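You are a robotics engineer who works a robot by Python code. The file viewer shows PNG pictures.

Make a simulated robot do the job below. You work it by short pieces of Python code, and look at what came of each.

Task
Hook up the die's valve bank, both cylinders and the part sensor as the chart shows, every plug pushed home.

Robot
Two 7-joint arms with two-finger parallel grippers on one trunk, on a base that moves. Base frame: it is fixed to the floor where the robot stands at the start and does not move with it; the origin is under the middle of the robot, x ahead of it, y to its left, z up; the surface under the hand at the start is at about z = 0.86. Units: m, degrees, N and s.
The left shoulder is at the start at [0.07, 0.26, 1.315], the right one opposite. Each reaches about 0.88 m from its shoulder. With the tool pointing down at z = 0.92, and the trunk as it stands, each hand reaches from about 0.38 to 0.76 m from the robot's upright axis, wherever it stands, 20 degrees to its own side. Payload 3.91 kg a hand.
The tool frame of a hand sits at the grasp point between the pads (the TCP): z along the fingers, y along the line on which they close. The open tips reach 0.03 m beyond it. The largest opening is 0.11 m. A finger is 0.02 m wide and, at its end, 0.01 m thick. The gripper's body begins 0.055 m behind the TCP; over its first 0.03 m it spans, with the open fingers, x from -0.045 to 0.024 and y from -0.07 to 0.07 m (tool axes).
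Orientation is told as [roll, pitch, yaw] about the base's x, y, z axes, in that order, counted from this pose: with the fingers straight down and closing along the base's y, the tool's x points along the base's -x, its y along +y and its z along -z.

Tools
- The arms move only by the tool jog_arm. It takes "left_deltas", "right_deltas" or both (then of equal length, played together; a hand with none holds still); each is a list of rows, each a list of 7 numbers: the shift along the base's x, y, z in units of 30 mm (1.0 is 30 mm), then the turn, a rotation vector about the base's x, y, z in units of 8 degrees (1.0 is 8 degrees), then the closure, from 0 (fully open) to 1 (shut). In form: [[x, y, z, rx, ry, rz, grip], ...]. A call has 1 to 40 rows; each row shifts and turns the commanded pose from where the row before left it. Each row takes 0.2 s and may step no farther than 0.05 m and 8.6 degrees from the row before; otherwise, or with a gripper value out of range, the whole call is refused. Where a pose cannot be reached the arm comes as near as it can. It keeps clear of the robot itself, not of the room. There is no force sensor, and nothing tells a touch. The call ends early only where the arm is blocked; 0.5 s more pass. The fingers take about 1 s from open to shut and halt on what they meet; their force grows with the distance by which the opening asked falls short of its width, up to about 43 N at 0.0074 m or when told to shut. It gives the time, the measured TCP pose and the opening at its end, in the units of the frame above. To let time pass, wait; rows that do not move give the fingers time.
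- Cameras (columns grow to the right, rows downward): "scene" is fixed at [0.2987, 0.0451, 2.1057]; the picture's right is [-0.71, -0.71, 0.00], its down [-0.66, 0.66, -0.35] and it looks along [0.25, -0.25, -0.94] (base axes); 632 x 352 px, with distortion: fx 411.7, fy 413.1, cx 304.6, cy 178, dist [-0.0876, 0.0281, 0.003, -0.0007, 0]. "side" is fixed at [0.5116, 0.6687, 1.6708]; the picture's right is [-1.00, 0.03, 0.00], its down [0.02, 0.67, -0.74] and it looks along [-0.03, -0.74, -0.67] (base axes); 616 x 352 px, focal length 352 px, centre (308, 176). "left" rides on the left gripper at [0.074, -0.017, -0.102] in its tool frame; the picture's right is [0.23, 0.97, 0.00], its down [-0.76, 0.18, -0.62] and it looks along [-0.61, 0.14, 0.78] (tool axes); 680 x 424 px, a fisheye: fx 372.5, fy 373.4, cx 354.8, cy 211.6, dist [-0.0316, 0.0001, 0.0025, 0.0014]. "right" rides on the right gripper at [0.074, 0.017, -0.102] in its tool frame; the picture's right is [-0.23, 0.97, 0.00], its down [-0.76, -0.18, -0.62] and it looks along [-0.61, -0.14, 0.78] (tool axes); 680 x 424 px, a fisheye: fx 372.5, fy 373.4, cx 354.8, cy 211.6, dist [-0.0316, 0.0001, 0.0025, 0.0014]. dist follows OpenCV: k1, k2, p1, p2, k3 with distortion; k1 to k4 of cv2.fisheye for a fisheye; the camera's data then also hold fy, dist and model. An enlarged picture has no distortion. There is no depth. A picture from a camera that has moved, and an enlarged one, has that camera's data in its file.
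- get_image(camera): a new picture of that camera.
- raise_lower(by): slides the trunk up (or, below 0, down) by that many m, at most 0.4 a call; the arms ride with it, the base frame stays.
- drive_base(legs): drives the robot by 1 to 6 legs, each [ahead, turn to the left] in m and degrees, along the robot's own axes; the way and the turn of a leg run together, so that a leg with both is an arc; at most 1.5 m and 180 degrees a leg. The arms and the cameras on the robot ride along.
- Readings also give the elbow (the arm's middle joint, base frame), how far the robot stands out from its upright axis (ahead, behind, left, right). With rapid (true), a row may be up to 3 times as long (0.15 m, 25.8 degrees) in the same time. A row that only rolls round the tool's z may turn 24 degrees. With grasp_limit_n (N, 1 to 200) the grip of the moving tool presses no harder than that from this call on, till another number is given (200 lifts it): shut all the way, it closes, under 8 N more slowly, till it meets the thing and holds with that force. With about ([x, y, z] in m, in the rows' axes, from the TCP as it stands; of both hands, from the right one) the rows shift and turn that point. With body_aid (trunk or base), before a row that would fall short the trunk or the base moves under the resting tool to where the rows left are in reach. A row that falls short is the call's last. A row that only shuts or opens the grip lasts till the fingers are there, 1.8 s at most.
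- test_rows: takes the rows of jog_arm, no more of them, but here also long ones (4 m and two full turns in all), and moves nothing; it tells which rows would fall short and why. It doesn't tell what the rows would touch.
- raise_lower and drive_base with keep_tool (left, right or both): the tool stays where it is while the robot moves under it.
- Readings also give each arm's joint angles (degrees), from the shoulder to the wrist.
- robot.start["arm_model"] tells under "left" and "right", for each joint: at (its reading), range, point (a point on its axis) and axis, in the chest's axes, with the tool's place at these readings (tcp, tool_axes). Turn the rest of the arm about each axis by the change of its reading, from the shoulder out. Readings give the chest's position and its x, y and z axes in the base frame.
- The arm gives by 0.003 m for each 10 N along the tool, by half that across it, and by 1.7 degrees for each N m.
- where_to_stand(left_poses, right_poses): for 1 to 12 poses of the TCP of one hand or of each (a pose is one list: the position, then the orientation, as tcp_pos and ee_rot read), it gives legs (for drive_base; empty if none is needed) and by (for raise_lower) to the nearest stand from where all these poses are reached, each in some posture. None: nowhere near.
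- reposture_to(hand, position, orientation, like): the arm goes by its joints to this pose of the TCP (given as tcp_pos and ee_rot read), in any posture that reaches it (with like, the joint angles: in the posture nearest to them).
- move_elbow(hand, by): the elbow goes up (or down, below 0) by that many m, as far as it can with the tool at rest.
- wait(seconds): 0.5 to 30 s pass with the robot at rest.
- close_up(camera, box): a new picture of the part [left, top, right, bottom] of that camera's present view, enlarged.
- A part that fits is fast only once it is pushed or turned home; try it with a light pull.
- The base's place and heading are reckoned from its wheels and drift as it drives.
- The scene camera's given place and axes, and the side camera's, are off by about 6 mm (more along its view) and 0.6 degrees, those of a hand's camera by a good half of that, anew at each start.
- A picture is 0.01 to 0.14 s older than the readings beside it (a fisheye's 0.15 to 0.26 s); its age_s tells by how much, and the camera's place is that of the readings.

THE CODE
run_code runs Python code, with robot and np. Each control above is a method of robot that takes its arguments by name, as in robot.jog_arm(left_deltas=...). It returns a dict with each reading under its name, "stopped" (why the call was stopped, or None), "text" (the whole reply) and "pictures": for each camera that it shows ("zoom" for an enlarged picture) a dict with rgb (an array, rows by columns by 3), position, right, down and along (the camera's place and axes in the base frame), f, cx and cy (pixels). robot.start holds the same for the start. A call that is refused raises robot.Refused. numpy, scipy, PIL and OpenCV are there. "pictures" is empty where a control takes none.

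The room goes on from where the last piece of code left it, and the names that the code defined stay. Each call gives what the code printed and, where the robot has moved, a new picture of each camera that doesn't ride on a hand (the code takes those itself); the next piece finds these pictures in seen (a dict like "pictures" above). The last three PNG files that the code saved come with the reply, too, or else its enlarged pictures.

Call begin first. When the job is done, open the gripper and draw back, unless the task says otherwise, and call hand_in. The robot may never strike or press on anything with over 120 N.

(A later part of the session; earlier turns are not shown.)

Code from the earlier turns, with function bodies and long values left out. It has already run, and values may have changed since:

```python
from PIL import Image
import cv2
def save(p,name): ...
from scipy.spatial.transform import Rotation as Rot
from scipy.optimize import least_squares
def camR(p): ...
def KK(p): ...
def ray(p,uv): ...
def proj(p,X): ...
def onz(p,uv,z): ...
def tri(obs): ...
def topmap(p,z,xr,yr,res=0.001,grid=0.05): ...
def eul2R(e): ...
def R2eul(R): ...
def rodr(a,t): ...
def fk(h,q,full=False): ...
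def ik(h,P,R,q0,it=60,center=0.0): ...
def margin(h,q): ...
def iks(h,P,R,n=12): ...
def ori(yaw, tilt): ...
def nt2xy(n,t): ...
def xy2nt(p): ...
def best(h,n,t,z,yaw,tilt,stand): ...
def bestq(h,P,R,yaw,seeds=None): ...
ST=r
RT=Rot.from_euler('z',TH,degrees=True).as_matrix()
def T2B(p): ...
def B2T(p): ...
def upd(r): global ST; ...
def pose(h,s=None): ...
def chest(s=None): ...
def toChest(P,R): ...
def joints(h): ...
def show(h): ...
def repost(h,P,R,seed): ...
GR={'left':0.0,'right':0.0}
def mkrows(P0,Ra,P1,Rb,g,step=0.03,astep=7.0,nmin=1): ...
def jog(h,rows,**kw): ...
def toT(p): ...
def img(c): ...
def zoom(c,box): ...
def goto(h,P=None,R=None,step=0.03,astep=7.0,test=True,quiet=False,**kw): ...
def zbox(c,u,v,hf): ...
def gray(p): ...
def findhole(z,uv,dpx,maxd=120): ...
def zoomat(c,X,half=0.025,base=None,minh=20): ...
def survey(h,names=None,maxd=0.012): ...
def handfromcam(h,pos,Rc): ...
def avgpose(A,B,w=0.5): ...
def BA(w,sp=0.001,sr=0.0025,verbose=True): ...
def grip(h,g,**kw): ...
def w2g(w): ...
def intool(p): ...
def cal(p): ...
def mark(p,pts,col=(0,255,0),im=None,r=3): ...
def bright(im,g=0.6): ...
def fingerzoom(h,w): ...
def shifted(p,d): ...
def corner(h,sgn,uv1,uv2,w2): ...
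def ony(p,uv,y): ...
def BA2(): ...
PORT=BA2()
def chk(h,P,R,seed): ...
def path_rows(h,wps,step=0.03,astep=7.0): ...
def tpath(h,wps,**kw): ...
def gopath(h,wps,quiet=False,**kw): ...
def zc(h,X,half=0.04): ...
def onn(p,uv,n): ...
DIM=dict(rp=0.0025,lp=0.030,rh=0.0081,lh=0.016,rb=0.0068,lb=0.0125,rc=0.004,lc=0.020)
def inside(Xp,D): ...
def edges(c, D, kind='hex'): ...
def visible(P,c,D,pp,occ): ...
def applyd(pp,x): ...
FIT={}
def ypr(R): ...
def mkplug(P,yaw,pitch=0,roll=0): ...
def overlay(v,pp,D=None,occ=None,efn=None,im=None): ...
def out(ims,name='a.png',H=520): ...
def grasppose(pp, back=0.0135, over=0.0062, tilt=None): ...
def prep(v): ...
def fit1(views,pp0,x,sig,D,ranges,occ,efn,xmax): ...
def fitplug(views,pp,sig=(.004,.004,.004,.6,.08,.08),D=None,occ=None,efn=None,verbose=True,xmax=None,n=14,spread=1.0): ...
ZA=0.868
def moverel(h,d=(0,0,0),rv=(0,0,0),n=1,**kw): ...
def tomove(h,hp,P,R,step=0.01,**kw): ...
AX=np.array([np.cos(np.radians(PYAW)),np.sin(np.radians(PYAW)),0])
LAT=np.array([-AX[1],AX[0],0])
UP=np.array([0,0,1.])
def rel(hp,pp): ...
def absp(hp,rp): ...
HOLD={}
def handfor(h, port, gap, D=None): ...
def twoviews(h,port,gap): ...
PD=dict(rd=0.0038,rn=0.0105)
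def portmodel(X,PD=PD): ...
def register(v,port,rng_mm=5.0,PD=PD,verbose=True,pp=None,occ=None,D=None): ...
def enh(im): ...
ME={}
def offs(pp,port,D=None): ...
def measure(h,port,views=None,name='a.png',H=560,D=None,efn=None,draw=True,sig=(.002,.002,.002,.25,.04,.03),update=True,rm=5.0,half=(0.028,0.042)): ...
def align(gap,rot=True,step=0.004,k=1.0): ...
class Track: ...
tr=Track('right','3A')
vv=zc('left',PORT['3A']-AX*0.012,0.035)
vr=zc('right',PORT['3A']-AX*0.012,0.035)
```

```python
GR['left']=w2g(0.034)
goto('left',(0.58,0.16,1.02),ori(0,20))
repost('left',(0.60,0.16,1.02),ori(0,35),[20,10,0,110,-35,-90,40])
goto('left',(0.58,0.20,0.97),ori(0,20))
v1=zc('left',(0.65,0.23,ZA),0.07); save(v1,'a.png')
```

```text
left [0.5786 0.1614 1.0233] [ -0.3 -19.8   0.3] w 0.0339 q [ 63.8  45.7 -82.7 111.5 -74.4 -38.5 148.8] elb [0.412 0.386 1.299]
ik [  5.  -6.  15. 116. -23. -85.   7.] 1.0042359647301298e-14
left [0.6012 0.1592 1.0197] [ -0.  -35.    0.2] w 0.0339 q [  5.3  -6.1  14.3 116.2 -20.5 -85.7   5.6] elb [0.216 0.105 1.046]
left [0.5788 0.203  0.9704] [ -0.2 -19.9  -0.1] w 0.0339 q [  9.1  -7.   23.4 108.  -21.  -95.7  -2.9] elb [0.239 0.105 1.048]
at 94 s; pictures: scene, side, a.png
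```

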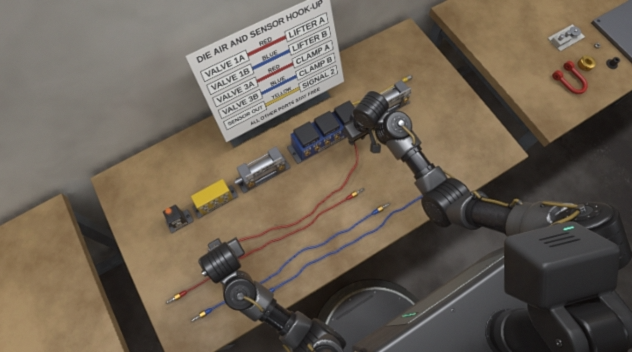

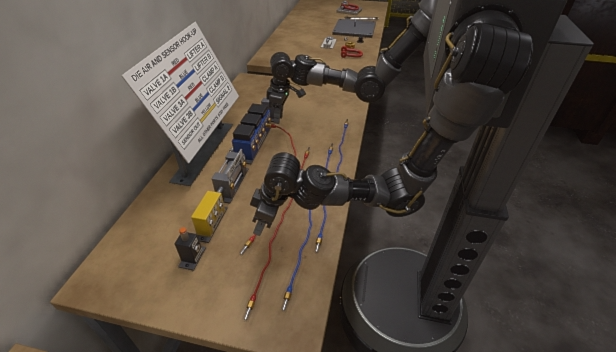

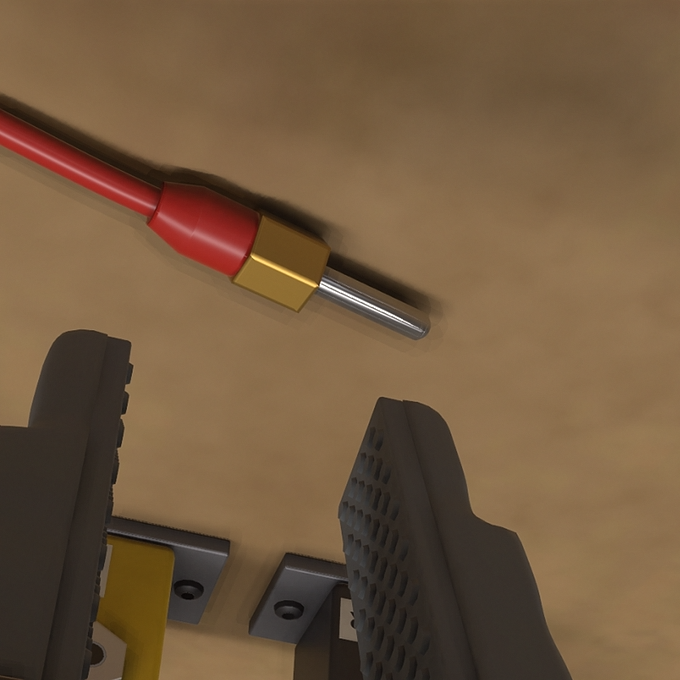

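```python
def colmask(rgb,col):
    f=cv2.GaussianBlur(rgb,(0,0),1.5).astype(float)+1;r,g,b_=f[...,0],f[...,1],f[...,2]
    if col=='red': return (r>2.0*g)&(r>1.8*b_)&(b_>0.72*g)
    if col=='blue': return (b_>1.4*r)&(b_>1.15*g)
    if col=='yellow': return (b_<0.36*g)&(g>0.68*r)
def coarse(v,col,P0,yaw0,dr=0.03,dy=35,D=None):
    D=D or DIM;m=cv2.GaussianBlur(colmask(v['rgb'],col).astype(np.float32),(0,0),2)
    lo=-D['lh']-D['lc'];xs=np.linspace(lo+0.002,-D['lh']-0.002,6)
    ins=[(x,y,z) for x in xs for y,z in ((0,0.004),(-0.003,0.002),(0.003,0.002),(0,0))]+[(x,y,0) for x in xs[3:] for y in (-.0058,.0058)]+[(lo-0.006,0,0)]
    outs=[(x,y,0) for x in np.r_[xs,lo-0.006,lo-0.012] for y in (-0.0095,0.0095)]+[(x,y,0.004) for x in (-D['lh']+0.005,-0.005,0.005,0.015) for y in (-.003,0,.003)]+[(lo-0.005,y,0) for y in (-.0058,.0058)]
    M=np.array(ins+outs);w=np.r_[np.ones(len(ins)),-np.ones(len(outs))]
    g=np.arange(-dr,dr+1e-6,0.001);S=np.array([(a,b_,0) for a in g for b_ in g]);bs=(-1e9,)
    for y in np.arange(yaw0-dy,yaw0+dy+0.1,2.5):
        R=Rot.from_euler('z',y,degrees=True).as_matrix();X=(np.array([P0[0],P0[1],ZA])+S[:,None]+(M@R.T)[None]).reshape(-1,3)
        u=proj(v,X).astype(np.float32).reshape(len(S),-1,2);s=cv2.remap(m,u[...,0].copy(),u[...,1].copy(),cv2.INTER_LINEAR)@w;j=s.argmax()
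        if s[j]>bs[0]: bs=(s[j],np.array([P0[0],P0[1],ZA])+S[j],y)
    print('coarse %.1f/%d'%(bs[0],len(ins)),bs[1],bs[2]);return mkplug(bs[1],bs[2])
def ontable(pp): return mkplug([pp[0][0],pp[0][1],ZA],ypr(pp[1])[0],0,ypr(pp[1])[2])
TS=(.003,.003,.0008,.5,.012,.1)
def locate(v,col,P0,yaw0,occ=None,**kw):
    p=coarse(v,col,P0,yaw0,**kw); return fitplug([v],p,sig=TS,occ=occ,spread=1.6,n=24)
p1=locate(v1,'red',(0.63,0.23),80)
def hover(h,pp,dz=0.02,via=()):
    G,RG=grasppose(ontable(pp)); r=gopath(h,list(via)+[(G+[0,0,dz],RG)],step=0.02)
    if r is None: return None
    v=zc(h,pp[0]-0.005*pp[1][:,0],0.04);occ=(*v['hp'],ST[h+'_gripper_width'])
    q=fitplug([v],ontable(pp),sig=(.003,.003,.0008,.3,.012,.03),occ=occ,spread=1.8,n=24);ME.update(hv=v,hq=q,hocc=occ);return q
G,RG=grasppose(ontable(p1));print(G);y=ypr(p1[1])[0]
q=hover('left',p1,via=[((G[0],G[1],0.96),ori(y/2,15)),((G[0],G[1],0.94),RG)])
out([overlay(v1,p1)]+([overlay(ME['hv'],q,occ=ME['hocc'])] if q is not None else []),H=480)
```

```text
coarse 29.5/31 [0.625 0.219 0.868] 72.5
fit 0.75 pos [0.6238 0.2197 0.8667] ypr [75.25 -0.73 -0.26] sd [0.39 0.12 0.46] [0.7 0.3 0.3]
[0.6197 0.2042 0.8917]
left [0.621  0.2018 0.9112] [ 0.1 -6.  75.3] w 0.0339 q [ 19.4   6.8  -3.7  81.   11.  -99.   66.3] elb [0.307 0.178 1.075]
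fit 0.29 pos [0.6293 0.2178 0.8676] ypr [78.58  0.43  6.25] sd [0.06 0.38 0.53] [1.  0.5 0.1]
at 97 s; pictures: scene, side, a.png
```

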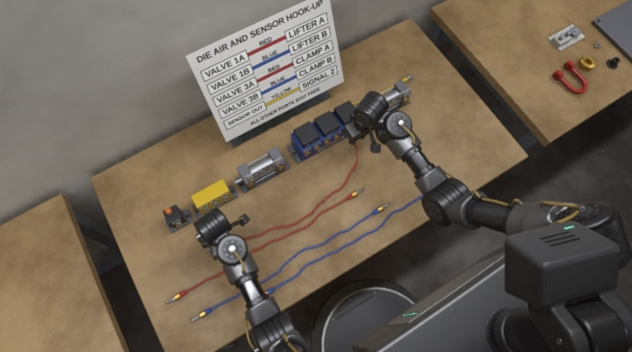

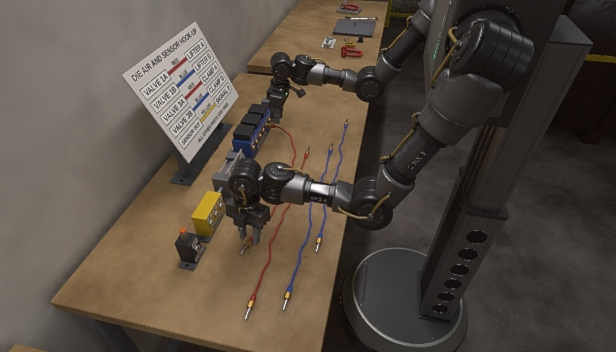

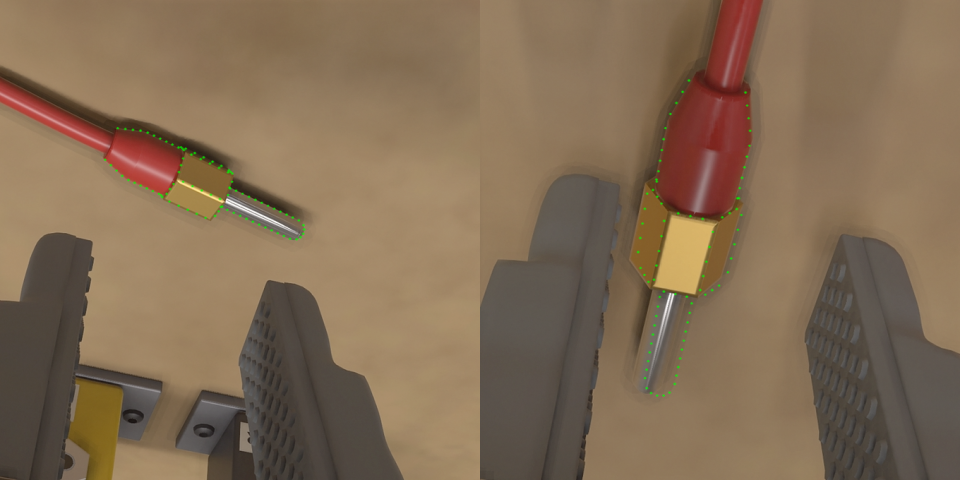

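```python
def look(h,col,pp,dr=0.012,dy=10,D=None,efn=None):
    v=zc(h,pp[0]-0.005*pp[1][:,0],0.04);occ=(*v['hp'],ST[h+'_gripper_width'])
    p=coarse(v,col,pp[0],ypr(pp[1])[0],dr,dy,D);p=mkplug(p[0],ypr(p[1])[0],0,ypr(pp[1])[2])
    q=fitplug([v],p,sig=(.003,.003,.001,.4,.012,.05),occ=occ,spread=1.4,n=24,D=D,efn=efn);ME.update(hv=v,hq=q,hocc=occ)
    print('in tool',(rel(v['hp'],q)[0]*1000).round(1));return q
q=look('left','red',p1)
G,RG=grasppose(ontable(q)); tomove('left',ME['hv']['hp'],G+[0,0,0.012],RG)
i1=overlay(ME['hv'],q,occ=ME['hocc'])
q=look('left','red',q)
out([i1,overlay(ME['hv'],q,occ=ME['hocc'])],H=450)
```

```text
coarse 27.7/31 [0.6318 0.2187 0.868 ] 75.25
fit 0.67 pos [0.6305 0.217  0.8681] ypr [75.65  0.06  0.73] sd [0.06 0.33 0.44] [0.9 0.3 0.1]
in tool [-11.8  -5.   45.2]
coarse 25.5/31 [0.6295 0.215  0.868 ] 75.65
fit 0.66 pos [0.6293 0.2168 0.8685] ypr [75.61  0.04  1.2 ] sd [0.05 0.35 0.43] [0.9 0.3 0.1]
in tool [-12.4   0.4  36.5]
at 98 s; pictures: scene, side, a.png
```

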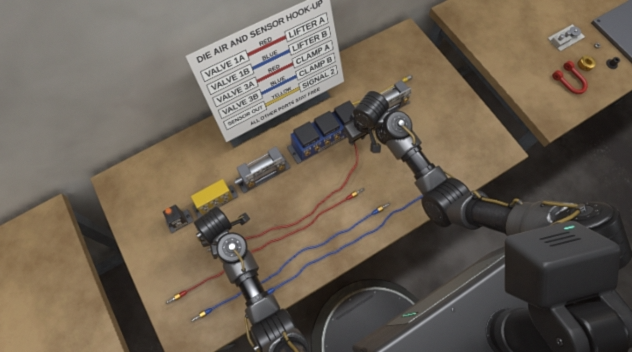

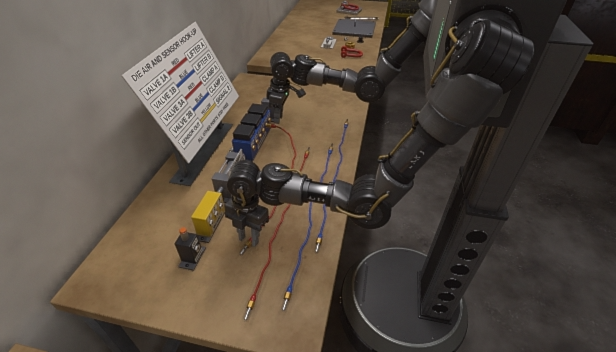

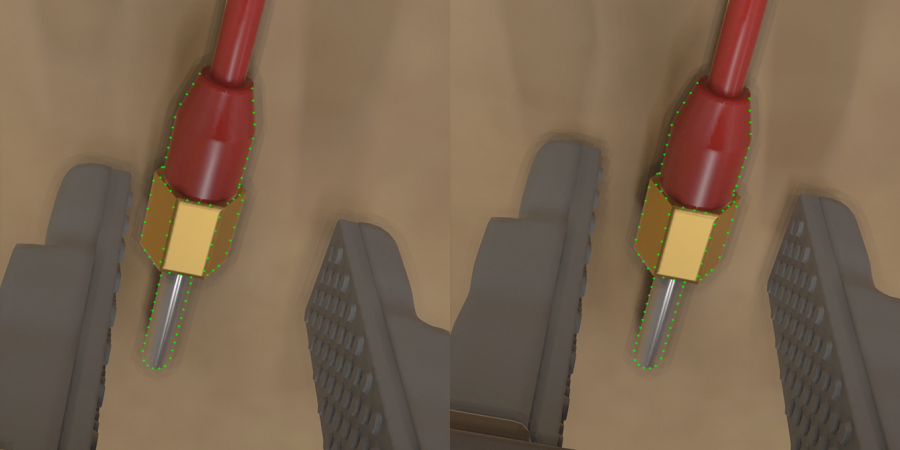

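```python
def grasp(h,col,q,D=None,efn=None,back=0.014,over=0.0062):
    G,RG=grasppose(ontable(q),back,over); tomove(h,ME['hv']['hp'],G,RG,0.005)
    q=look(h,col,q,0.005,5,D,efn);t=rel(ME['hv']['hp'],q)[0]
    G,RG=grasppose(q,back,over);d=G-ME['hv']['hp'][0];print('residual',(d*1000).round(1))
    if np.linalg.norm(d[:2])>0.0012 or abs(d[2])>0.0012:
        d[2]=np.clip(d[2],-0.0015,0.002);moverel(h,d);q=look(h,col,q,0.005,5,D,efn)
    i1=overlay(ME['hv'],q,D,ME['hocc'],efn);w=grip(h,1.0);print('width',w)
    v=zc(h,q[0]-0.005*q[1][:,0],0.04);occ=(*v['hp'],w);rp=rel(ME['hv']['hp'],q);rp[0][1]=0
    p=fitplug([v],absp(v['hp'],rp),sig=(.001,.001,.001,.4,.02,.02),occ=occ,D=D,efn=efn);HOLD[h]=rel(v['hp'],p);print('hold',(HOLD[h][0]*1000).round(1))
    out([i1,overlay(v,p,D,occ,efn)],H=420);return p
p=grasp('left','red',q)
GR['right']=0.0
tpath('right',[((0.64,-0.30,0.985),ori(0,25)),((0.63,-0.15,0.975),ori(75,45))])
```

```text
coarse 25.2/31 [0.6313 0.2138 0.868 ] 75.61
fit 0.68 pos [0.6307 0.2158 0.8673] ypr [75.83 -0.43 -0.23] sd [0.05 0.35 0.4 ] [0.7 0.3 0.1]
in tool [-12.3   0.1  25.6]
residual [-0.5 -1.5 -0.5]
coarse 25.7/31 [0.6307 0.2138 0.868 ] 75.83
fit 0.67 pos [0.6306 0.2157 0.8684] ypr [75.85 -0.22  1.08] sd [0.05 0.34 0.39] [0.9 0.3 0.1]
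in tool [-13.9  -0.1  24.8]
width 0.0152
fit 0.72 pos [0.6311 0.2168 0.8681] ypr [75.83 -0.13  3.9 ] sd [0.08 0.42 0.47] [1.1 0.7 0.2]
hold [-15.1  -0.2  24.9]
15 every row is in reach
at 100 s; pictures: scene, side, a.png
```

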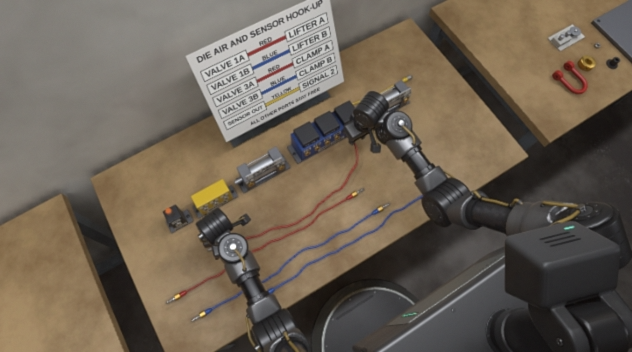

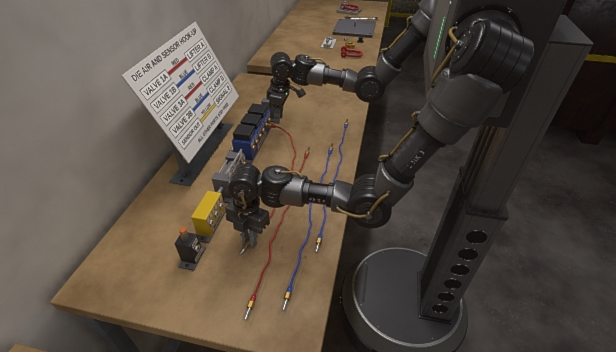

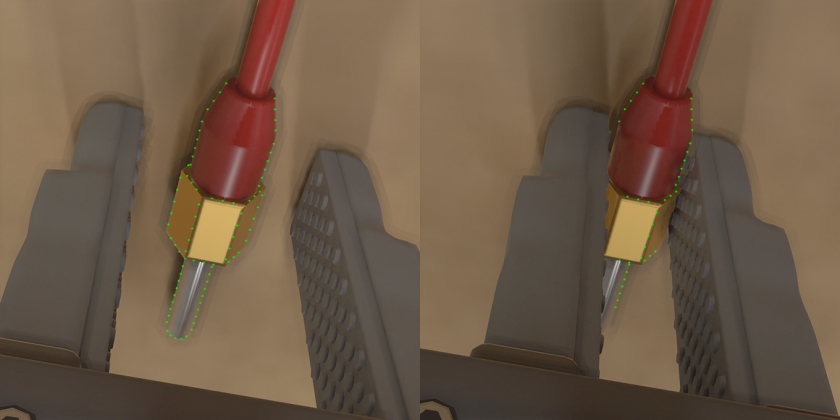

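```python
P,R=handfor('left','CA',0.02);print(P,R2eul(R));P0,Ra=pose('left')
gopath('left',[((P0[0],P0[1],0.935),Ra),((0.63,0.15,0.94),ori(35,6)),((0.64,P[1]+0.03,P[2]),R),((0.645,P[1],P[2]),R),(P,R)],step=0.015,astep=6)
gopath('right',[((0.64,-0.30,0.985),ori(0,25)),((0.63,-0.15,0.975),ori(75,45))])
measure('left','CA',rm=7)
```

```text
[0.6645 0.0347 0.9341] [ 0.     -6.2041 -0.9198]
left [0.664  0.0356 0.9336] [-0.4 -6.3 -1. ] w 0.0152 q [ 25.6  -4.4  -7.5  75.2 -14.2 -95.   22.3] elb [0.343 0.105 1.092]
right [ 0.6298 -0.1503  0.9738] [ -0.3 -45.2  75.3] w 0.1099 q [ 30.8   6.8 -20.6  73.4 -72.7 -34.3  20.8] elb [ 0.364 -0.417  1.113]
reg left CA shift mm [3.4 3.9 4.9] score 1.06
reg right CA shift mm [-0.   0.2  0.9] score 3.52
fit 0.47 pos [0.684  0.0385 0.9161] ypr [-0.45 -0.2  -3.54] sd [0.11 0.06 0.07] [1.2 0.2 0.2]
CA gap 18.2 lat 4.51 up 5.08 | yaw err 0.5 pitch -0.2 | in tool [-14.1  -0.3  23.3]
at 109 s; pictures: scene, side, a.png
```

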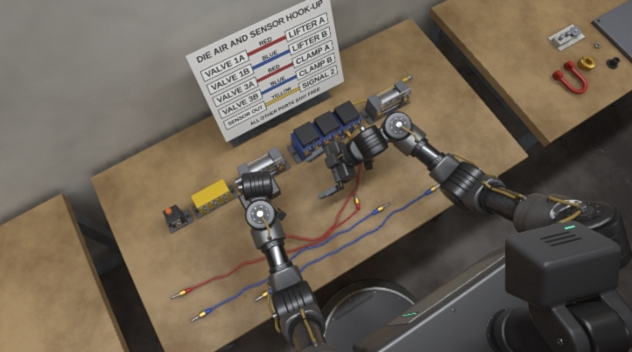

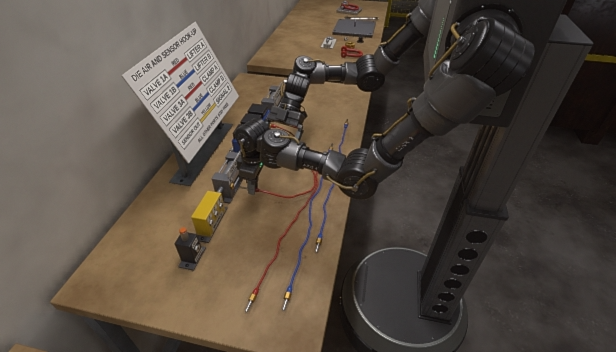

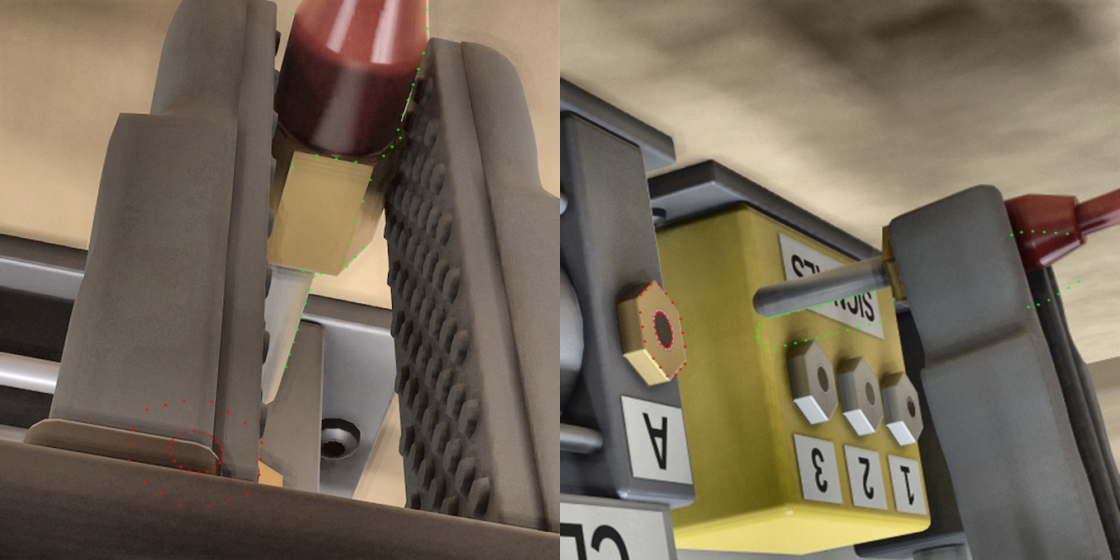

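```python
USED={'3A'}
def hidden(h,hp,w,cpos,X):
    s=np.linspace(0,1,120)[:,None];Y=((cpos+(X-cpos)*s)-hp[0])@hp[1];ay=np.abs(Y[:,1])-w/2
    f=(np.abs(Y[:,0])<0.012)&(Y[:,2]<0.031)&(Y[:,2]>-0.06)&(ay>-0.001)&(ay<np.where(Y[:,2]>0.008,0.012,0.02))
    b_=(Y[:,2]<-0.052)&(Y[:,2]>-0.09)&(Y[:,0]<0.024)&(Y[:,0]>-0.045)&(np.abs(Y[:,1])<0.072)
    return (f|b_).any()
def regcam(c,port,holder=None,nmax=5,verbose=True,rm=6):
    base=img(c);bc=cal(base);obs=[]
    cand=sorted([k for k in PORT if k not in USED],key=lambda k:np.linalg.norm(PORT[k]-PORT[port]))
    for k in cand:
        X=PORT[k];uv=proj(bc,X)[0];d=np.linalg.norm(X-bc['position'])
        if len(obs)>=nmax or np.linalg.norm(X-PORT[port])>0.26: break
        if not(45<uv[0]<635 and 25<uv[1]<320): continue
        if any(hidden(hh,pose(hh),ST[hh+'_gripper_width'],bc['position'],X+o*LAT) for hh in GR for o in (-.004,.004)): continue
        hf=max(20,0.028/d*base['f']);z=cal(zoom(c,[max(0,uv[0]-hf),max(0,uv[1]-hf),min(680,uv[0]+hf),uv[1]+hf]))
        q=register(z,k,rm,PD,False)
        if q['score']>2.0:
            v=camR(q).T@(X-q['position']);obs.append((k,v[:2]/v[2],q['score']))
    c0,Rc0=bc['position'],camR(bc)
    def res(x):
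        Rc=Rot.from_rotvec(x[3:]).as_matrix()@Rc0;o=[]
        for k,u,_ in obs:
            v=Rc.T@(PORT[k]-c0-x[:3]);o+=list((v[:2]/v[2]-u)*v[2]/(0.0001+0.001*np.linalg.norm(PORT[k]-PORT[port])))
        return np.r_[o,x[:3]/0.002,x[3:]/0.003]
    s=least_squares(res,np.zeros(6),x_scale=0.001,loss='soft_l1',f_scale=2);x=s.x
    if verbose: print('regcam',c,[k for k,_,_ in obs],'d',(x[:3]*1000).round(1),np.degrees(x[3:]).round(2),'res %.1f'%(np.abs(s.fun[:-6]).max() if obs else -1))
    dR=Rot.from_rotvec(x[3:]).as_matrix()
    def fix(v):
        q=dict(v);q['position']=v['position']+x[:3]
        for k in ('right','down','along'): q[k]=dR@v[k]
        q['hp']=(q['position']+dR@(v['hp'][0]-v['position']),dR@v['hp'][1]);return q
    return fix,[k for k,_,_ in obs]
def measure(h,port,name='a.png',H=500,D=None,efn=None,draw=True,sig=(.002,.002,.002,.25,.04,.03),update=True,half=(0.028,0.042),verbose=False):
    D=D or DIM;o='left' if h=='right' else 'right'
    fo,ko=regcam(h,port,verbose=verbose);fs,ks=regcam(o,port,verbose=verbose)
    pp=absp(pose(h),HOLD[h]);tip=pp[0]+pp[1][:,0]*D['lp'];gap=(PORT[port]-tip)@AX
    vo=fo(zc(h,PORT[port]-AX*(gap+0.022),half[0]+max(gap,0)*0.2));vs=fs(zc(o,PORT[port]-AX*(gap/2+0.028),half[1]+gap/2))
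    pp=absp(vo['hp'],HOLD[h]);occ=(*vo['hp'],ST[h+'_gripper_width'])
    g=(PORT[port]-pp[0])@AX
    pp=fitplug([vo,vs],pp,sig=sig,occ=occ,D=D,efn=efn,xmax=g-0.001,verbose=False)
    e,a=offs(pp,port,D);rp=rel(vo['hp'],pp)
    print('%s gap %.1f lat %.2f up %.2f | yaw err %.1f pitch %.1f'%(port,*e,*a),'| fit %.2f'%FIT['score'],(rp[0]*1000).round(1),''.join(ko),''.join(ks))
    if update: HOLD[h]=rp
    ME.update(vo=vo,vs=vs,pp=pp,e=e,a=a,occ=occ,h=h,port=port,D=D)
    ims=[]
    for v in (vo,vs):
        im=overlay(v,pp,D,occ,efn,im=np.ascontiguousarray(enh(v['rgb'])));im=mark(v,portmodel(PORT[port],PD)[0][::2],(255,0,0),im,1);ims.append(im)
    out(ims,name,H)
    return e,a
HOLD['left']=rel(ME['hv']['hp'],p)
measure('left','CA',verbose=True)
align(0.005)
measure('left','CA',verbose=True,H=600)
```

```text
regcam left ['S'] d [0.1 0.3 0.8] [ 0.03 -0.02  0.  ] res 0.1
regcam right ['CA', 'G3', 'CB', 'G2', 'G1'] d [-0.3  1.6  0.1] [ 0.1  -0.   -0.16] res 0.8
CA gap 20.1 lat 1.08 up -0.31 | yaw err 0.2 pitch 0.1 | fit 0.68 [-15.2  -0.1  25. ] S CAG3CBG2G1
move [15.2 -1.2  0.4] [ 0.   0.1 -0.2]
regcam left [] d [0. 0. 0.] [0. 0. 0.] res -1.0
regcam right ['CA', 'CB', '1A', '1B'] d [-0.4  1.3 -0. ] [ 0.15  0.   -0.15] res 0.6
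CA gap 4.8 lat -0.68 up 0.27 | yaw err 0.1 pitch 0.6 | fit 0.65 [-15.7   0.   25.4]  CACB1A1B
at 111 s; pictures: scene, side, a.png
```

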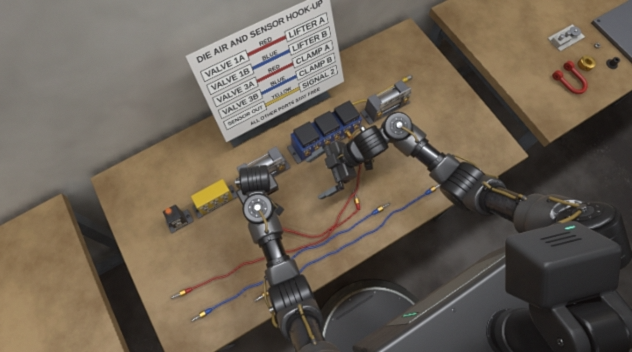

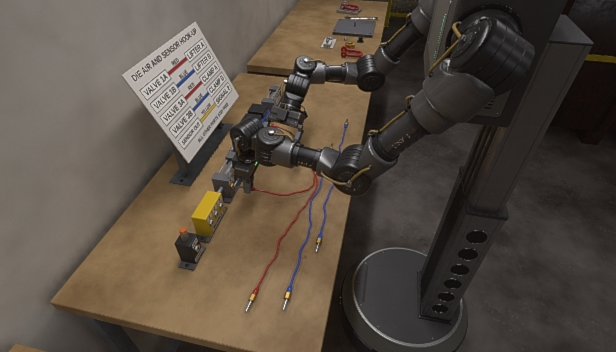

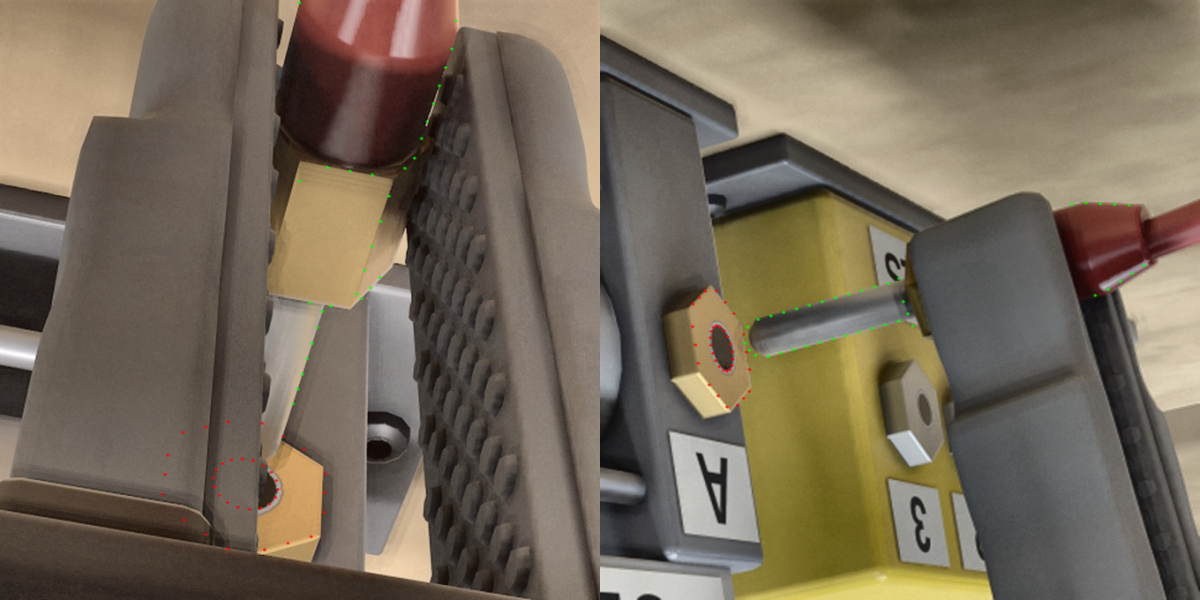

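```python
def regloc(v,port,rm,h,D):
    # registration on the parts of the target nut that the fingers and the plug leave visible
    X=PORT[port];P,T,K=portmodel(X,PD);hp=v['hp'] if v['cam']==h else ME['ohp'];w=ST[h+'_gripper_width']
    pp=absp(hp,HOLD[h]);vis=np.array([not hidden(h,hp,w+0.0005,v['position'],p_) for p_ in P])
    D2=dict(D);D2['lp']=D['lp']+D['rp']
    vis&=visible((P-AX*0.0003-pp[0])@pp[1],pp[1].T@(v['position']-pp[0]),D2,pp,None)
    if vis.sum()<14: print('regloc: too little visible',v['cam'],vis.sum()); return v
    P,T,K=P[vis],T[vis],K[vis]
    u=proj(v,P);t=proj(v,P+1e-3*T)-u;t/=np.linalg.norm(t,axis=1)[:,None];n=np.c_[-t[:,1],t[:,0]];uc=proj(v,X)[0]
    n*=np.where(((u-uc)*n).sum(1)<0,-1,1)[:,None]
    im=prep(v);gx=cv2.Sobel(im,cv2.CV_32F,1,0)/8;gy=cv2.Sobel(im,cv2.CV_32F,0,1)/8
    sc=v['f']/((X-v['position'])@v['along'])/1000
    def score(ds):
        q=(u[None]+ds[:,None]).astype(np.float32);qx,qy=q[...,0].copy(),q[...,1].copy()
        g=cv2.remap(gx,qx,qy,cv2.INTER_LINEAR)*n[None,:,0,None]+cv2.remap(gy,qx,qy,cv2.INTER_LINEAR)*n[None,:,1,None]
        return np.sqrt(np.where(K[None]==0,np.maximum(g[...,0],0)*1.5,np.linalg.norm(g,axis=-1))).mean(1)
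    k=min(int(rm*sc),85);ds=np.array([(i,j) for i in range(-k,k+1) for j in range(-k,k+1)],float);d=ds[score(ds).argmax()]
    ds=d+np.array([(i,j) for i in np.arange(-1,1.1,.25) for j in np.arange(-1,1.1,.25)]);s=score(ds);d=ds[s.argmax()]
    sh=-(v['right']*d[0]+v['down']*d[1])/sc/1000;dr=X-v['position'];dr/=np.linalg.norm(dr);sh-=dr*(sh@dr)
    ME['log']+=' %s%d:%.1f/%.1fmm'%(v['cam'][0],vis.sum(),s.max(),np.linalg.norm(sh)*1000)
    if s.max()<2.0: ME['log']+='!'; return v
    q=dict(v);q['position']=v['position']+sh;q['hp']=(v['hp'][0]+sh,v['hp'][1]);return q
def measure(h,port,name='a.png',H=500,D=None,efn=None,sig=(.002,.002,.002,.25,.04,.03),update=True,half=(0.028,0.042),verbose=False):
    D=D or DIM;o='left' if h=='right' else 'right';ME['log']=''
    fo,ko=regcam(h,port,verbose=verbose,nmax=3);fs,ks=regcam(o,port,verbose=verbose,nmax=3)
    pp=absp(pose(h),HOLD[h]);tip=pp[0]+pp[1][:,0]*D['lp'];gap=(PORT[port]-tip)@AX
    vo=fo(zc(h,PORT[port]-AX*(gap+0.022),half[0]+max(gap,0)*0.2));vs=fs(zc(o,PORT[port]-AX*(gap/2+0.028),half[1]+gap/2))
    vo=regloc(vo,port,2.0 if ko else 4.0,h,D);ME['ohp']=vo['hp'];vs=regloc(vs,port,1.5 if ks else 4.0,h,D)
    pp=absp(vo['hp'],HOLD[h]);occ=(*vo['hp'],ST[h+'_gripper_width'])
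    g=(PORT[port]-pp[0])@AX
    pp=fitplug([vo,vs],pp,sig=sig,occ=occ,D=D,efn=efn,xmax=g-0.001,verbose=False)
    e,a=offs(pp,port,D);rp=rel(vo['hp'],pp)
    print('%s gap %.1f lat %.2f up %.2f | yaw err %.1f pitch %.1f'%(port,*e,*a),'| fit %.2f'%FIT['score'],(rp[0]*1000).round(1),''.join(ko),''.join(ks),ME['log'])
    if update: HOLD[h]=rp
    ME.update(vo=vo,vs=vs,pp=pp,e=e,a=a,occ=occ,h=h,port=port,D=D)
    ims=[]
    for v in (vo,vs):
        im=overlay(v,pp,D,occ,efn,im=np.ascontiguousarray(enh(v['rgb'])));im=mark(v,portmodel(PORT[port],PD)[0][::2],(255,0,0),im,1);ims.append(im)
    out(ims,name,H)
    return e,a
def enter(h,port,D=None,efn=None):
    for i in range(4):
        align(0.002 if i else 0.003,rot=np.abs(ME['a']).max()>0.7);e,a=measure(h,port,D=D,efn=efn)
        if FIT['score']<0.45: print('poor fit');return False
        if np.hypot(e[1],e[2])<0.45 and e[0]<4.5: break
    if np.hypot(e[1],e[2])>0.7: return False
    align(-0.008,rot=False,step=0.002);e,a=measure(h,port,D=D,efn=efn);return e[0]<-5
measure('left','CA'); print(enter('left','CA'))
```

```text
regloc: too little visible left 6
CA gap 5.6 lat -0.73 up 0.30 | yaw err 0.1 pitch 0.2 | fit 0.65 [-14.9  -0.1  25. ]  CACB1A  r69:3.5/0.1mm
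move [ 2.7  0.7 -0.3] [ 0.  0. -0.]
regloc: too little visible left 6
CA gap 4.4 lat -0.47 up 0.32 | yaw err 0.2 pitch -0.2 | fit 0.67 [-15.4  -0.1  24.9] G3CBG2 CACB1A  r69:3.4/0.0mm
move [ 2.4  0.4 -0.3] [-0. -0. -0.]
regloc: too little visible left 6
CA gap 1.6 lat 0.25 up -0.08 | yaw err 0.2 pitch -0.3 | fit 0.65 [-15.1  -0.1  24.9] G3CBG2 CACB1A  r59:3.3/0.0mm
move [ 9.6 -0.4  0.1] [-0. -0. -0.]
CA gap -8.3 lat 0.01 up -0.15 | yaw err 0.3 pitch -0.3 | fit 0.70 [-15.1  -0.1  24.8] G3CBG2 CACB1A  l18:3.8/0.2mm r59:3.0/0.1mm
True
at 113 s; pictures: scene, side, a.png
```

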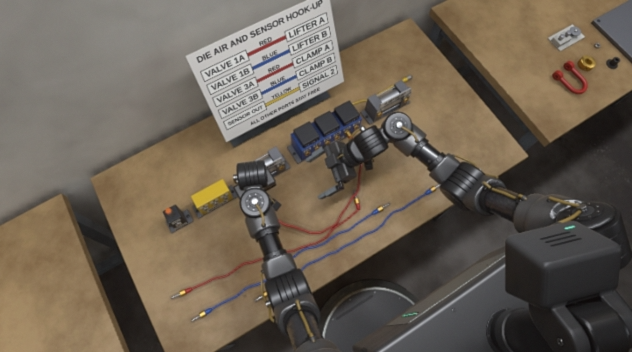

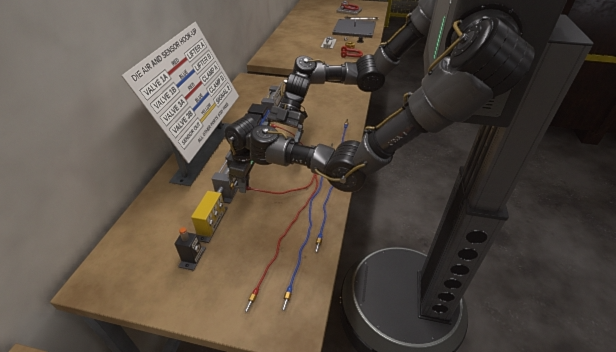

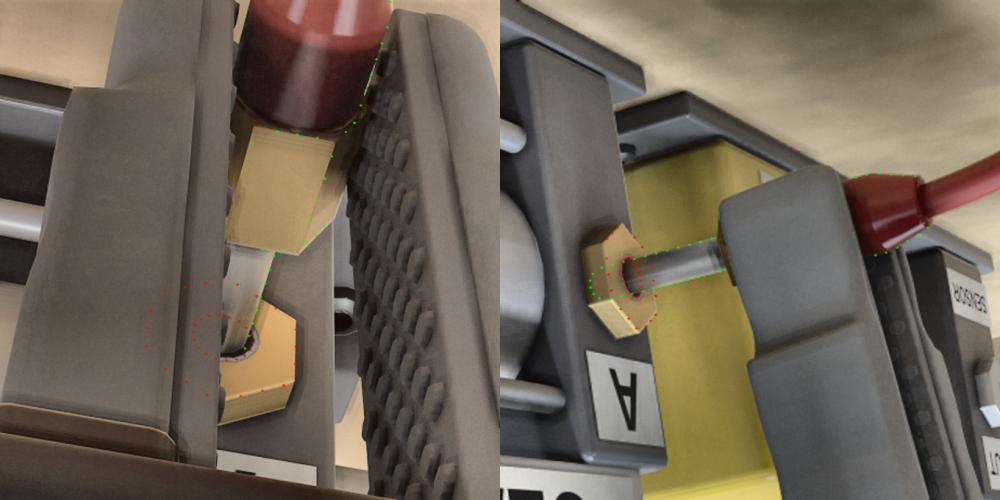

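```python
def pushhome(h,port,D=None,efn=None,maxover=0.0105):
    D=D or DIM;dep0=-ME['e'][0]/1000;cmd=D['lp']-0.006-dep0
    moverel(h,AX*cmd,n=5);e,a=measure(h,port,D=D,efn=efn,sig=(.002,.001,.001,.05,.02,.02));dep=-e[0]/1000
    tr=Track(h,port,D);sd=1 if h=='right' else -1
    tr.pts['dev']=PORT[port]+AX*0.007+UP*0.02+LAT*0.012*sd;last=0;stall=0
    for i in range(8):
        moverel(h,AX*0.003,n=2);cmd+=0.003;b_=tr('+3')/1000;over=dep0+cmd-dep-b_
        stall=stall+1 if b_-last<0.0004 else 0;last=b_
        if (stall and dep+b_>D['lp']-0.0015 and over>0.006) or over>maxover: break
    print('depth %.1f overtravel %.1f'%((dep+b_)*1000,over*1000));ME.update(over=over,tr=tr,b=b_)
    return dep+b_>D['lp']-0.0015
def pullrelease(h,port,pull=0.004):
    tr=ME['tr'];moverel(h,-AX*(ME['over']+pull),n=4);b_=tr('pull')/1000
    moverel(h,AX*(pull+0.0005),n=2);tr('back')
    if b_<ME['b']-0.0005: print('IT MOVED');return False
    grip(h,w2g(0.028));moverel(h,-AX*0.003+UP*0.012,n=2);moverel(h,-AX*0.03+UP*0.022,n=3);USED.add(port)
    o='left' if h=='right' else 'right'
    out([enh(zc(c,PORT[port]-AX*0.012,0.032)['rgb']) for c in (o,h)],H=400);return True
if pushhome('left','CA'): pullrelease('left','CA')
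```

```text
CA gap -19.2 lat 0.29 up -0.10 | yaw err 0.3 pitch -0.7 | fit 0.62 [-15.3  -0.1  25. ] G3CBG2 CACB1A  l23:3.1/0.0mm r58:2.7/0.0mm
+3 boot 3.09 finger 2.59 (dev -0.01) tcp [708.4  33.9 934.2] pitch -5.6
+3 boot 6.78 finger 6.48 (dev -0.36) tcp [711.8  34.4 934.2] pitch -5.6
+3 boot 9.19 finger 8.91 (dev -0.43) tcp [714.6  34.5 933.8] pitch -5.5
+3 boot 10.25 finger 9.98 (dev -0.33) tcp [714.2  32.8 934.6] pitch -5.4
+3 boot 10.82 finger 10.48 (dev 0.70) tcp [714.3  32.9 934.7] pitch -5.2
+3 boot 10.96 finger 10.56 (dev 1.36) tcp [714.5  32.8 934.7] pitch -4.8
depth 30.2 overtravel 11.6
pull boot 10.72 finger 10.53 (dev -2.86) tcp [715.1  34.1 934.1] pitch -6.1
back boot 10.63 finger 10.36 (dev -1.59) tcp [715.2  34.1 934.3] pitch -5.9
at 123 s; pictures: scene, side, a.png
```

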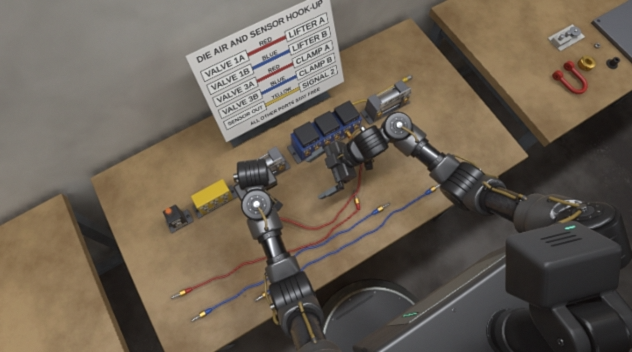

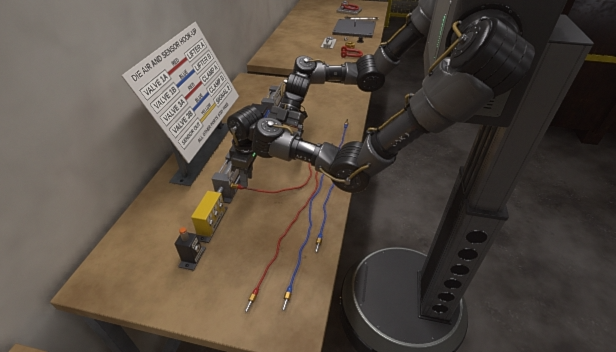

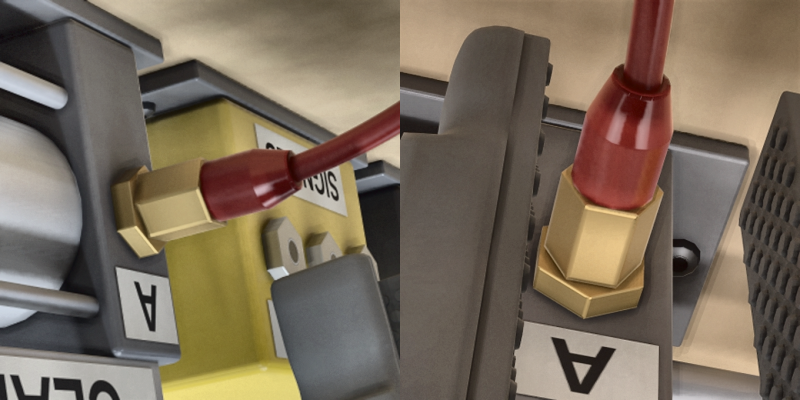

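```python
GR['right']=w2g(0.034);GR['left']=0.0
gopath('right',[((0.60,-0.36,0.99),ori(20,35)),((0.58,-0.50,0.98),ori(0,30))])
gopath('left',[((0.62,0.10,0.99),ori(0,25)),((0.58,0.30,0.99),ori(0,35))])
def scenemap(nr=(0.33,0.80),tr_=(-0.62,0.48),res=0.0009,name='a.png',cam='scene'):
    s=img(cam);im=None;edges_=np.linspace(tr_[1],tr_[0],3)
    acc=[]
    for t1,t0 in zip(edges_[:-1],edges_[1:]):
        uv=proj(s,[[n,t,0.866] for n in nr for t in (t0,t1)]);H,W=s['rgb'].shape[:2]
        z=zoom(cam,[max(0,uv[:,0].min()),max(0,uv[:,1].min()),min(W,uv[:,0].max()),min(H,uv[:,1].max())])
        acc.append(topmap(z,0.866,nr,(t0,t1),res))
    Image.fromarray(np.hstack(acc)).save(name)
scenemap()
```

```text
right [ 0.5779 -0.5004  0.9817] [  0.2 -29.9  -0.2] w 0.0338 q [ 12.6  38.5  -9.9 105.6 -71.5 -55.4  91.9] elb [ 0.241 -0.613  1.138]
left [0.5807 0.3009 0.9893] [ -0.1 -35.   -0.1] w 0.1099 q [ 29.9 -13.2  76.5 103.7 -79.7 -88.1   3.1] elb [0.344 0.081 1.097]
at 130 s; pictures: scene, side, a.png
```

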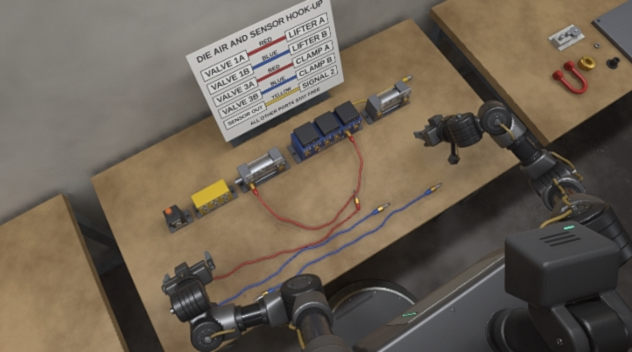

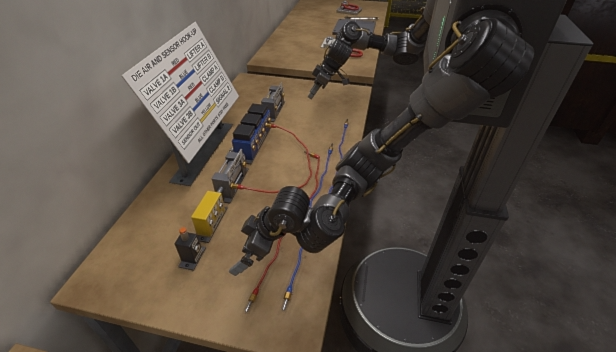

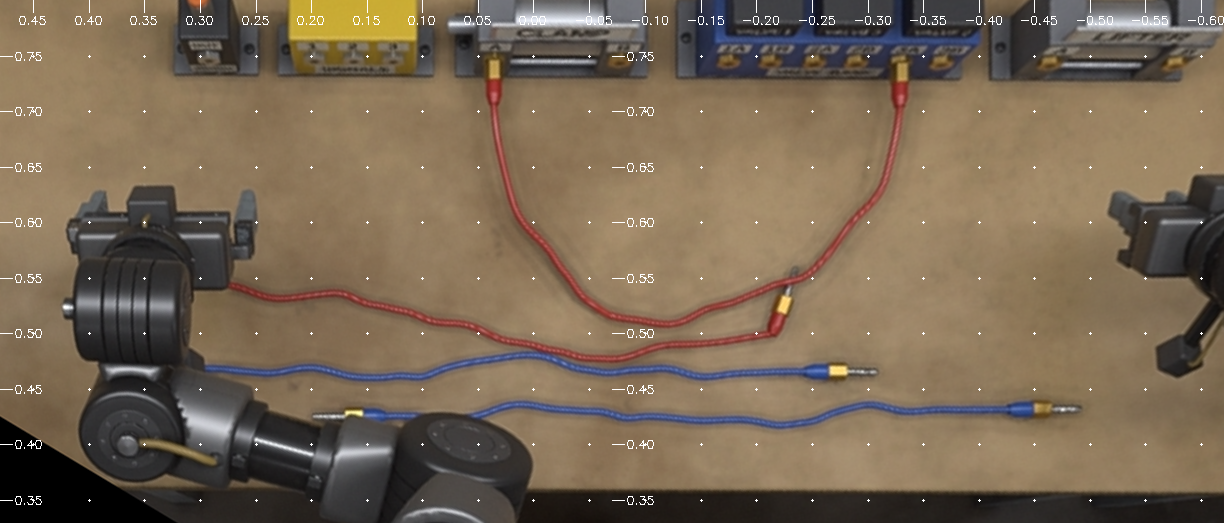

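```python
gopath('right',[((0.56,-0.36,0.96),ori(-10,20)),((0.51,-0.225,0.945),ori(-20,12))])
v1=zc('right',(0.53,-0.228,ZA),0.06)
p1=locate(v1,'red',(0.53,-0.228),-20)
out([overlay(v1,p1),img('right')['rgb']],H=480)
```

```text
TEST right hand would fall short: row 7, 8, 9, 10 (row 7: joint 5, 7 at its end (1 is at the shoulder); short by 0.01 m and 1.0 degrees; another posture of the arm reaches the last pose; with body_aid the robot looks for a place from which the rows are in reach)
coarse 0.0/31 [ 0.5   -0.258  0.868] -55.0
fit 0.00 pos [ 0.5   -0.258  0.868] ypr [-55.  -0.   0.] sd [3.  3.  0.8] [28.6  0.7  5.7]
at 130 s; pictures: scene, side, a.png
```

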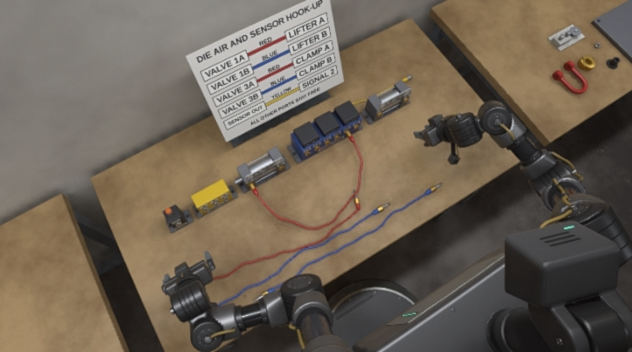

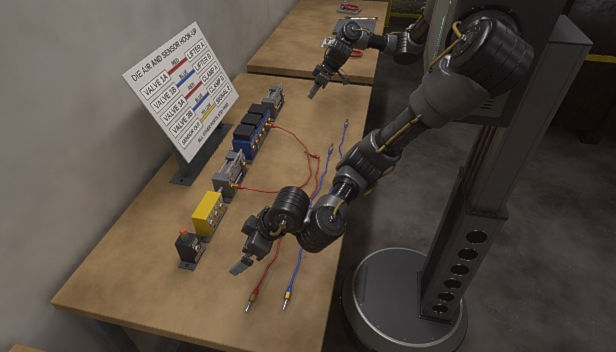

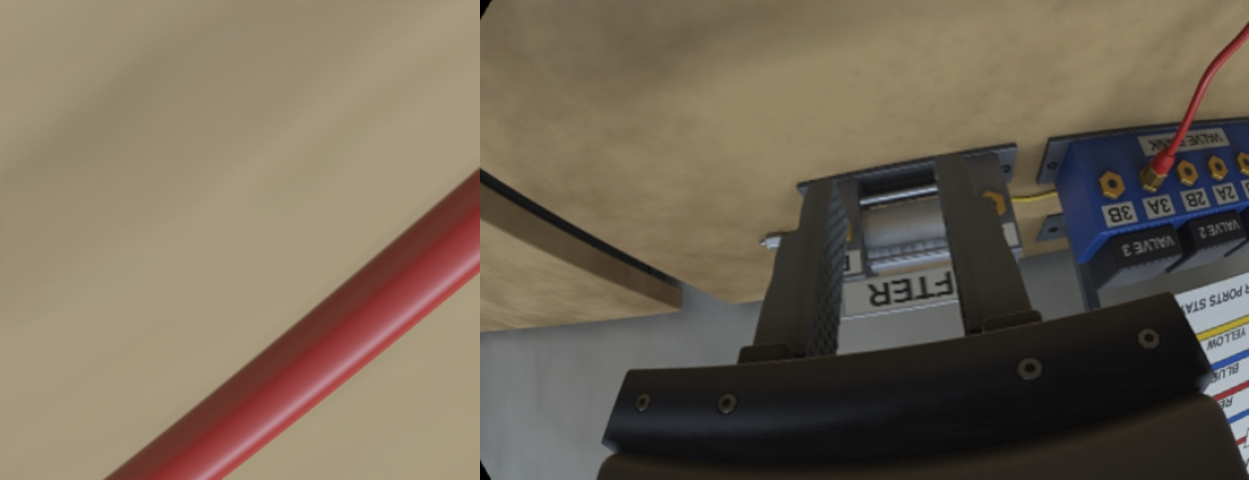

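```python
def gopath(h,wps,quiet=False,**kw):
    rows=path_rows(h,wps,**kw); t=robot.test_rows(**{h+'_deltas':rows[:40]})
    if 'every row is in reach' not in t['text']: raise RuntimeError('TEST '+t['text'])
    r=jog(h,rows)
    if not quiet: show(h)
    if r.get('stopped'): raise RuntimeError('stopped')
    return r
def jpath(h,q1):
    q0=joints(h);c,Rc=chest();pts=[]
    for s in np.linspace(0,1,15):
        P,R=fk(h,q0+(q1-q0)*s);pts.append(c+Rc@(P+R[:,2]*0.03))
    pts=np.array(pts);print('joint path tip range',pts.min(0).round(3),pts.max(0).round(3));return pts
def home(h,t=None,n=0.60):
    t=t if t is not None else (-0.40 if h=='right' else 0.16);P=(n,t,1.02);R=ori(0,35)
    q,e=ik(h,*toChest(P,R),[6,-4,8,115,-21,-86,10]);pts=jpath(h,q)
    if pts[:,2].min()<0.935 or pts[:,0].max()>0.74: raise RuntimeError('path')
    upd(robot.reposture_to(hand=h,position=T2B(P).tolist(),orientation=R2eul(RT@R).tolist(),like=q.tolist()));show(h)
gopath('right',[((0.57,-0.46,1.03),ori(0,35))])
home('right')
gopath('right',[((0.56,-0.33,0.97),ori(-10,22)),((0.51,-0.225,0.945),ori(-20,12))])
v1=zc('right',(0.53,-0.228,ZA),0.06)
p1=locate(v1,'red',(0.53,-0.228),-20)
out([overlay(v1,p1),img('right')['rgb']],H=480)
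```

```text
right [ 0.5707 -0.46    1.0298] [ -0.  -34.8   0.1] w 0.0338 q [ 20.5  44.3 -23.8 117.6 -76.6 -57.6 113.8] elb [ 0.268 -0.636  1.17 ]
joint path tip range [ 0.589 -0.46   0.995] [ 0.665 -0.389  1.058]
right [ 0.5993 -0.4008  1.0198] [ -0.1 -34.9   0.2] w 0.0338 q [  6.   -6.2  13.9 115.6 -23.6 -85.7   7.8] elb [ 0.217 -0.346  1.046]
right [ 0.5104 -0.2259  0.9447] [ -0.3 -12.2 -19.9] w 0.0338 q [   8.9    3.8  -33.6  105.9   -6.7 -104.2   59.3] elb [ 0.23  -0.39   1.048]
coarse 27.2/31 [ 0.533 -0.228  0.868] -22.5
fit 0.58 pos [ 0.5356 -0.2277  0.8681] ypr [-20.34  -0.23  -1.62] sd [0.37 0.17 0.5 ] [0.8 0.3 0.1]
at 136 s; pictures: scene, side, a.png
```

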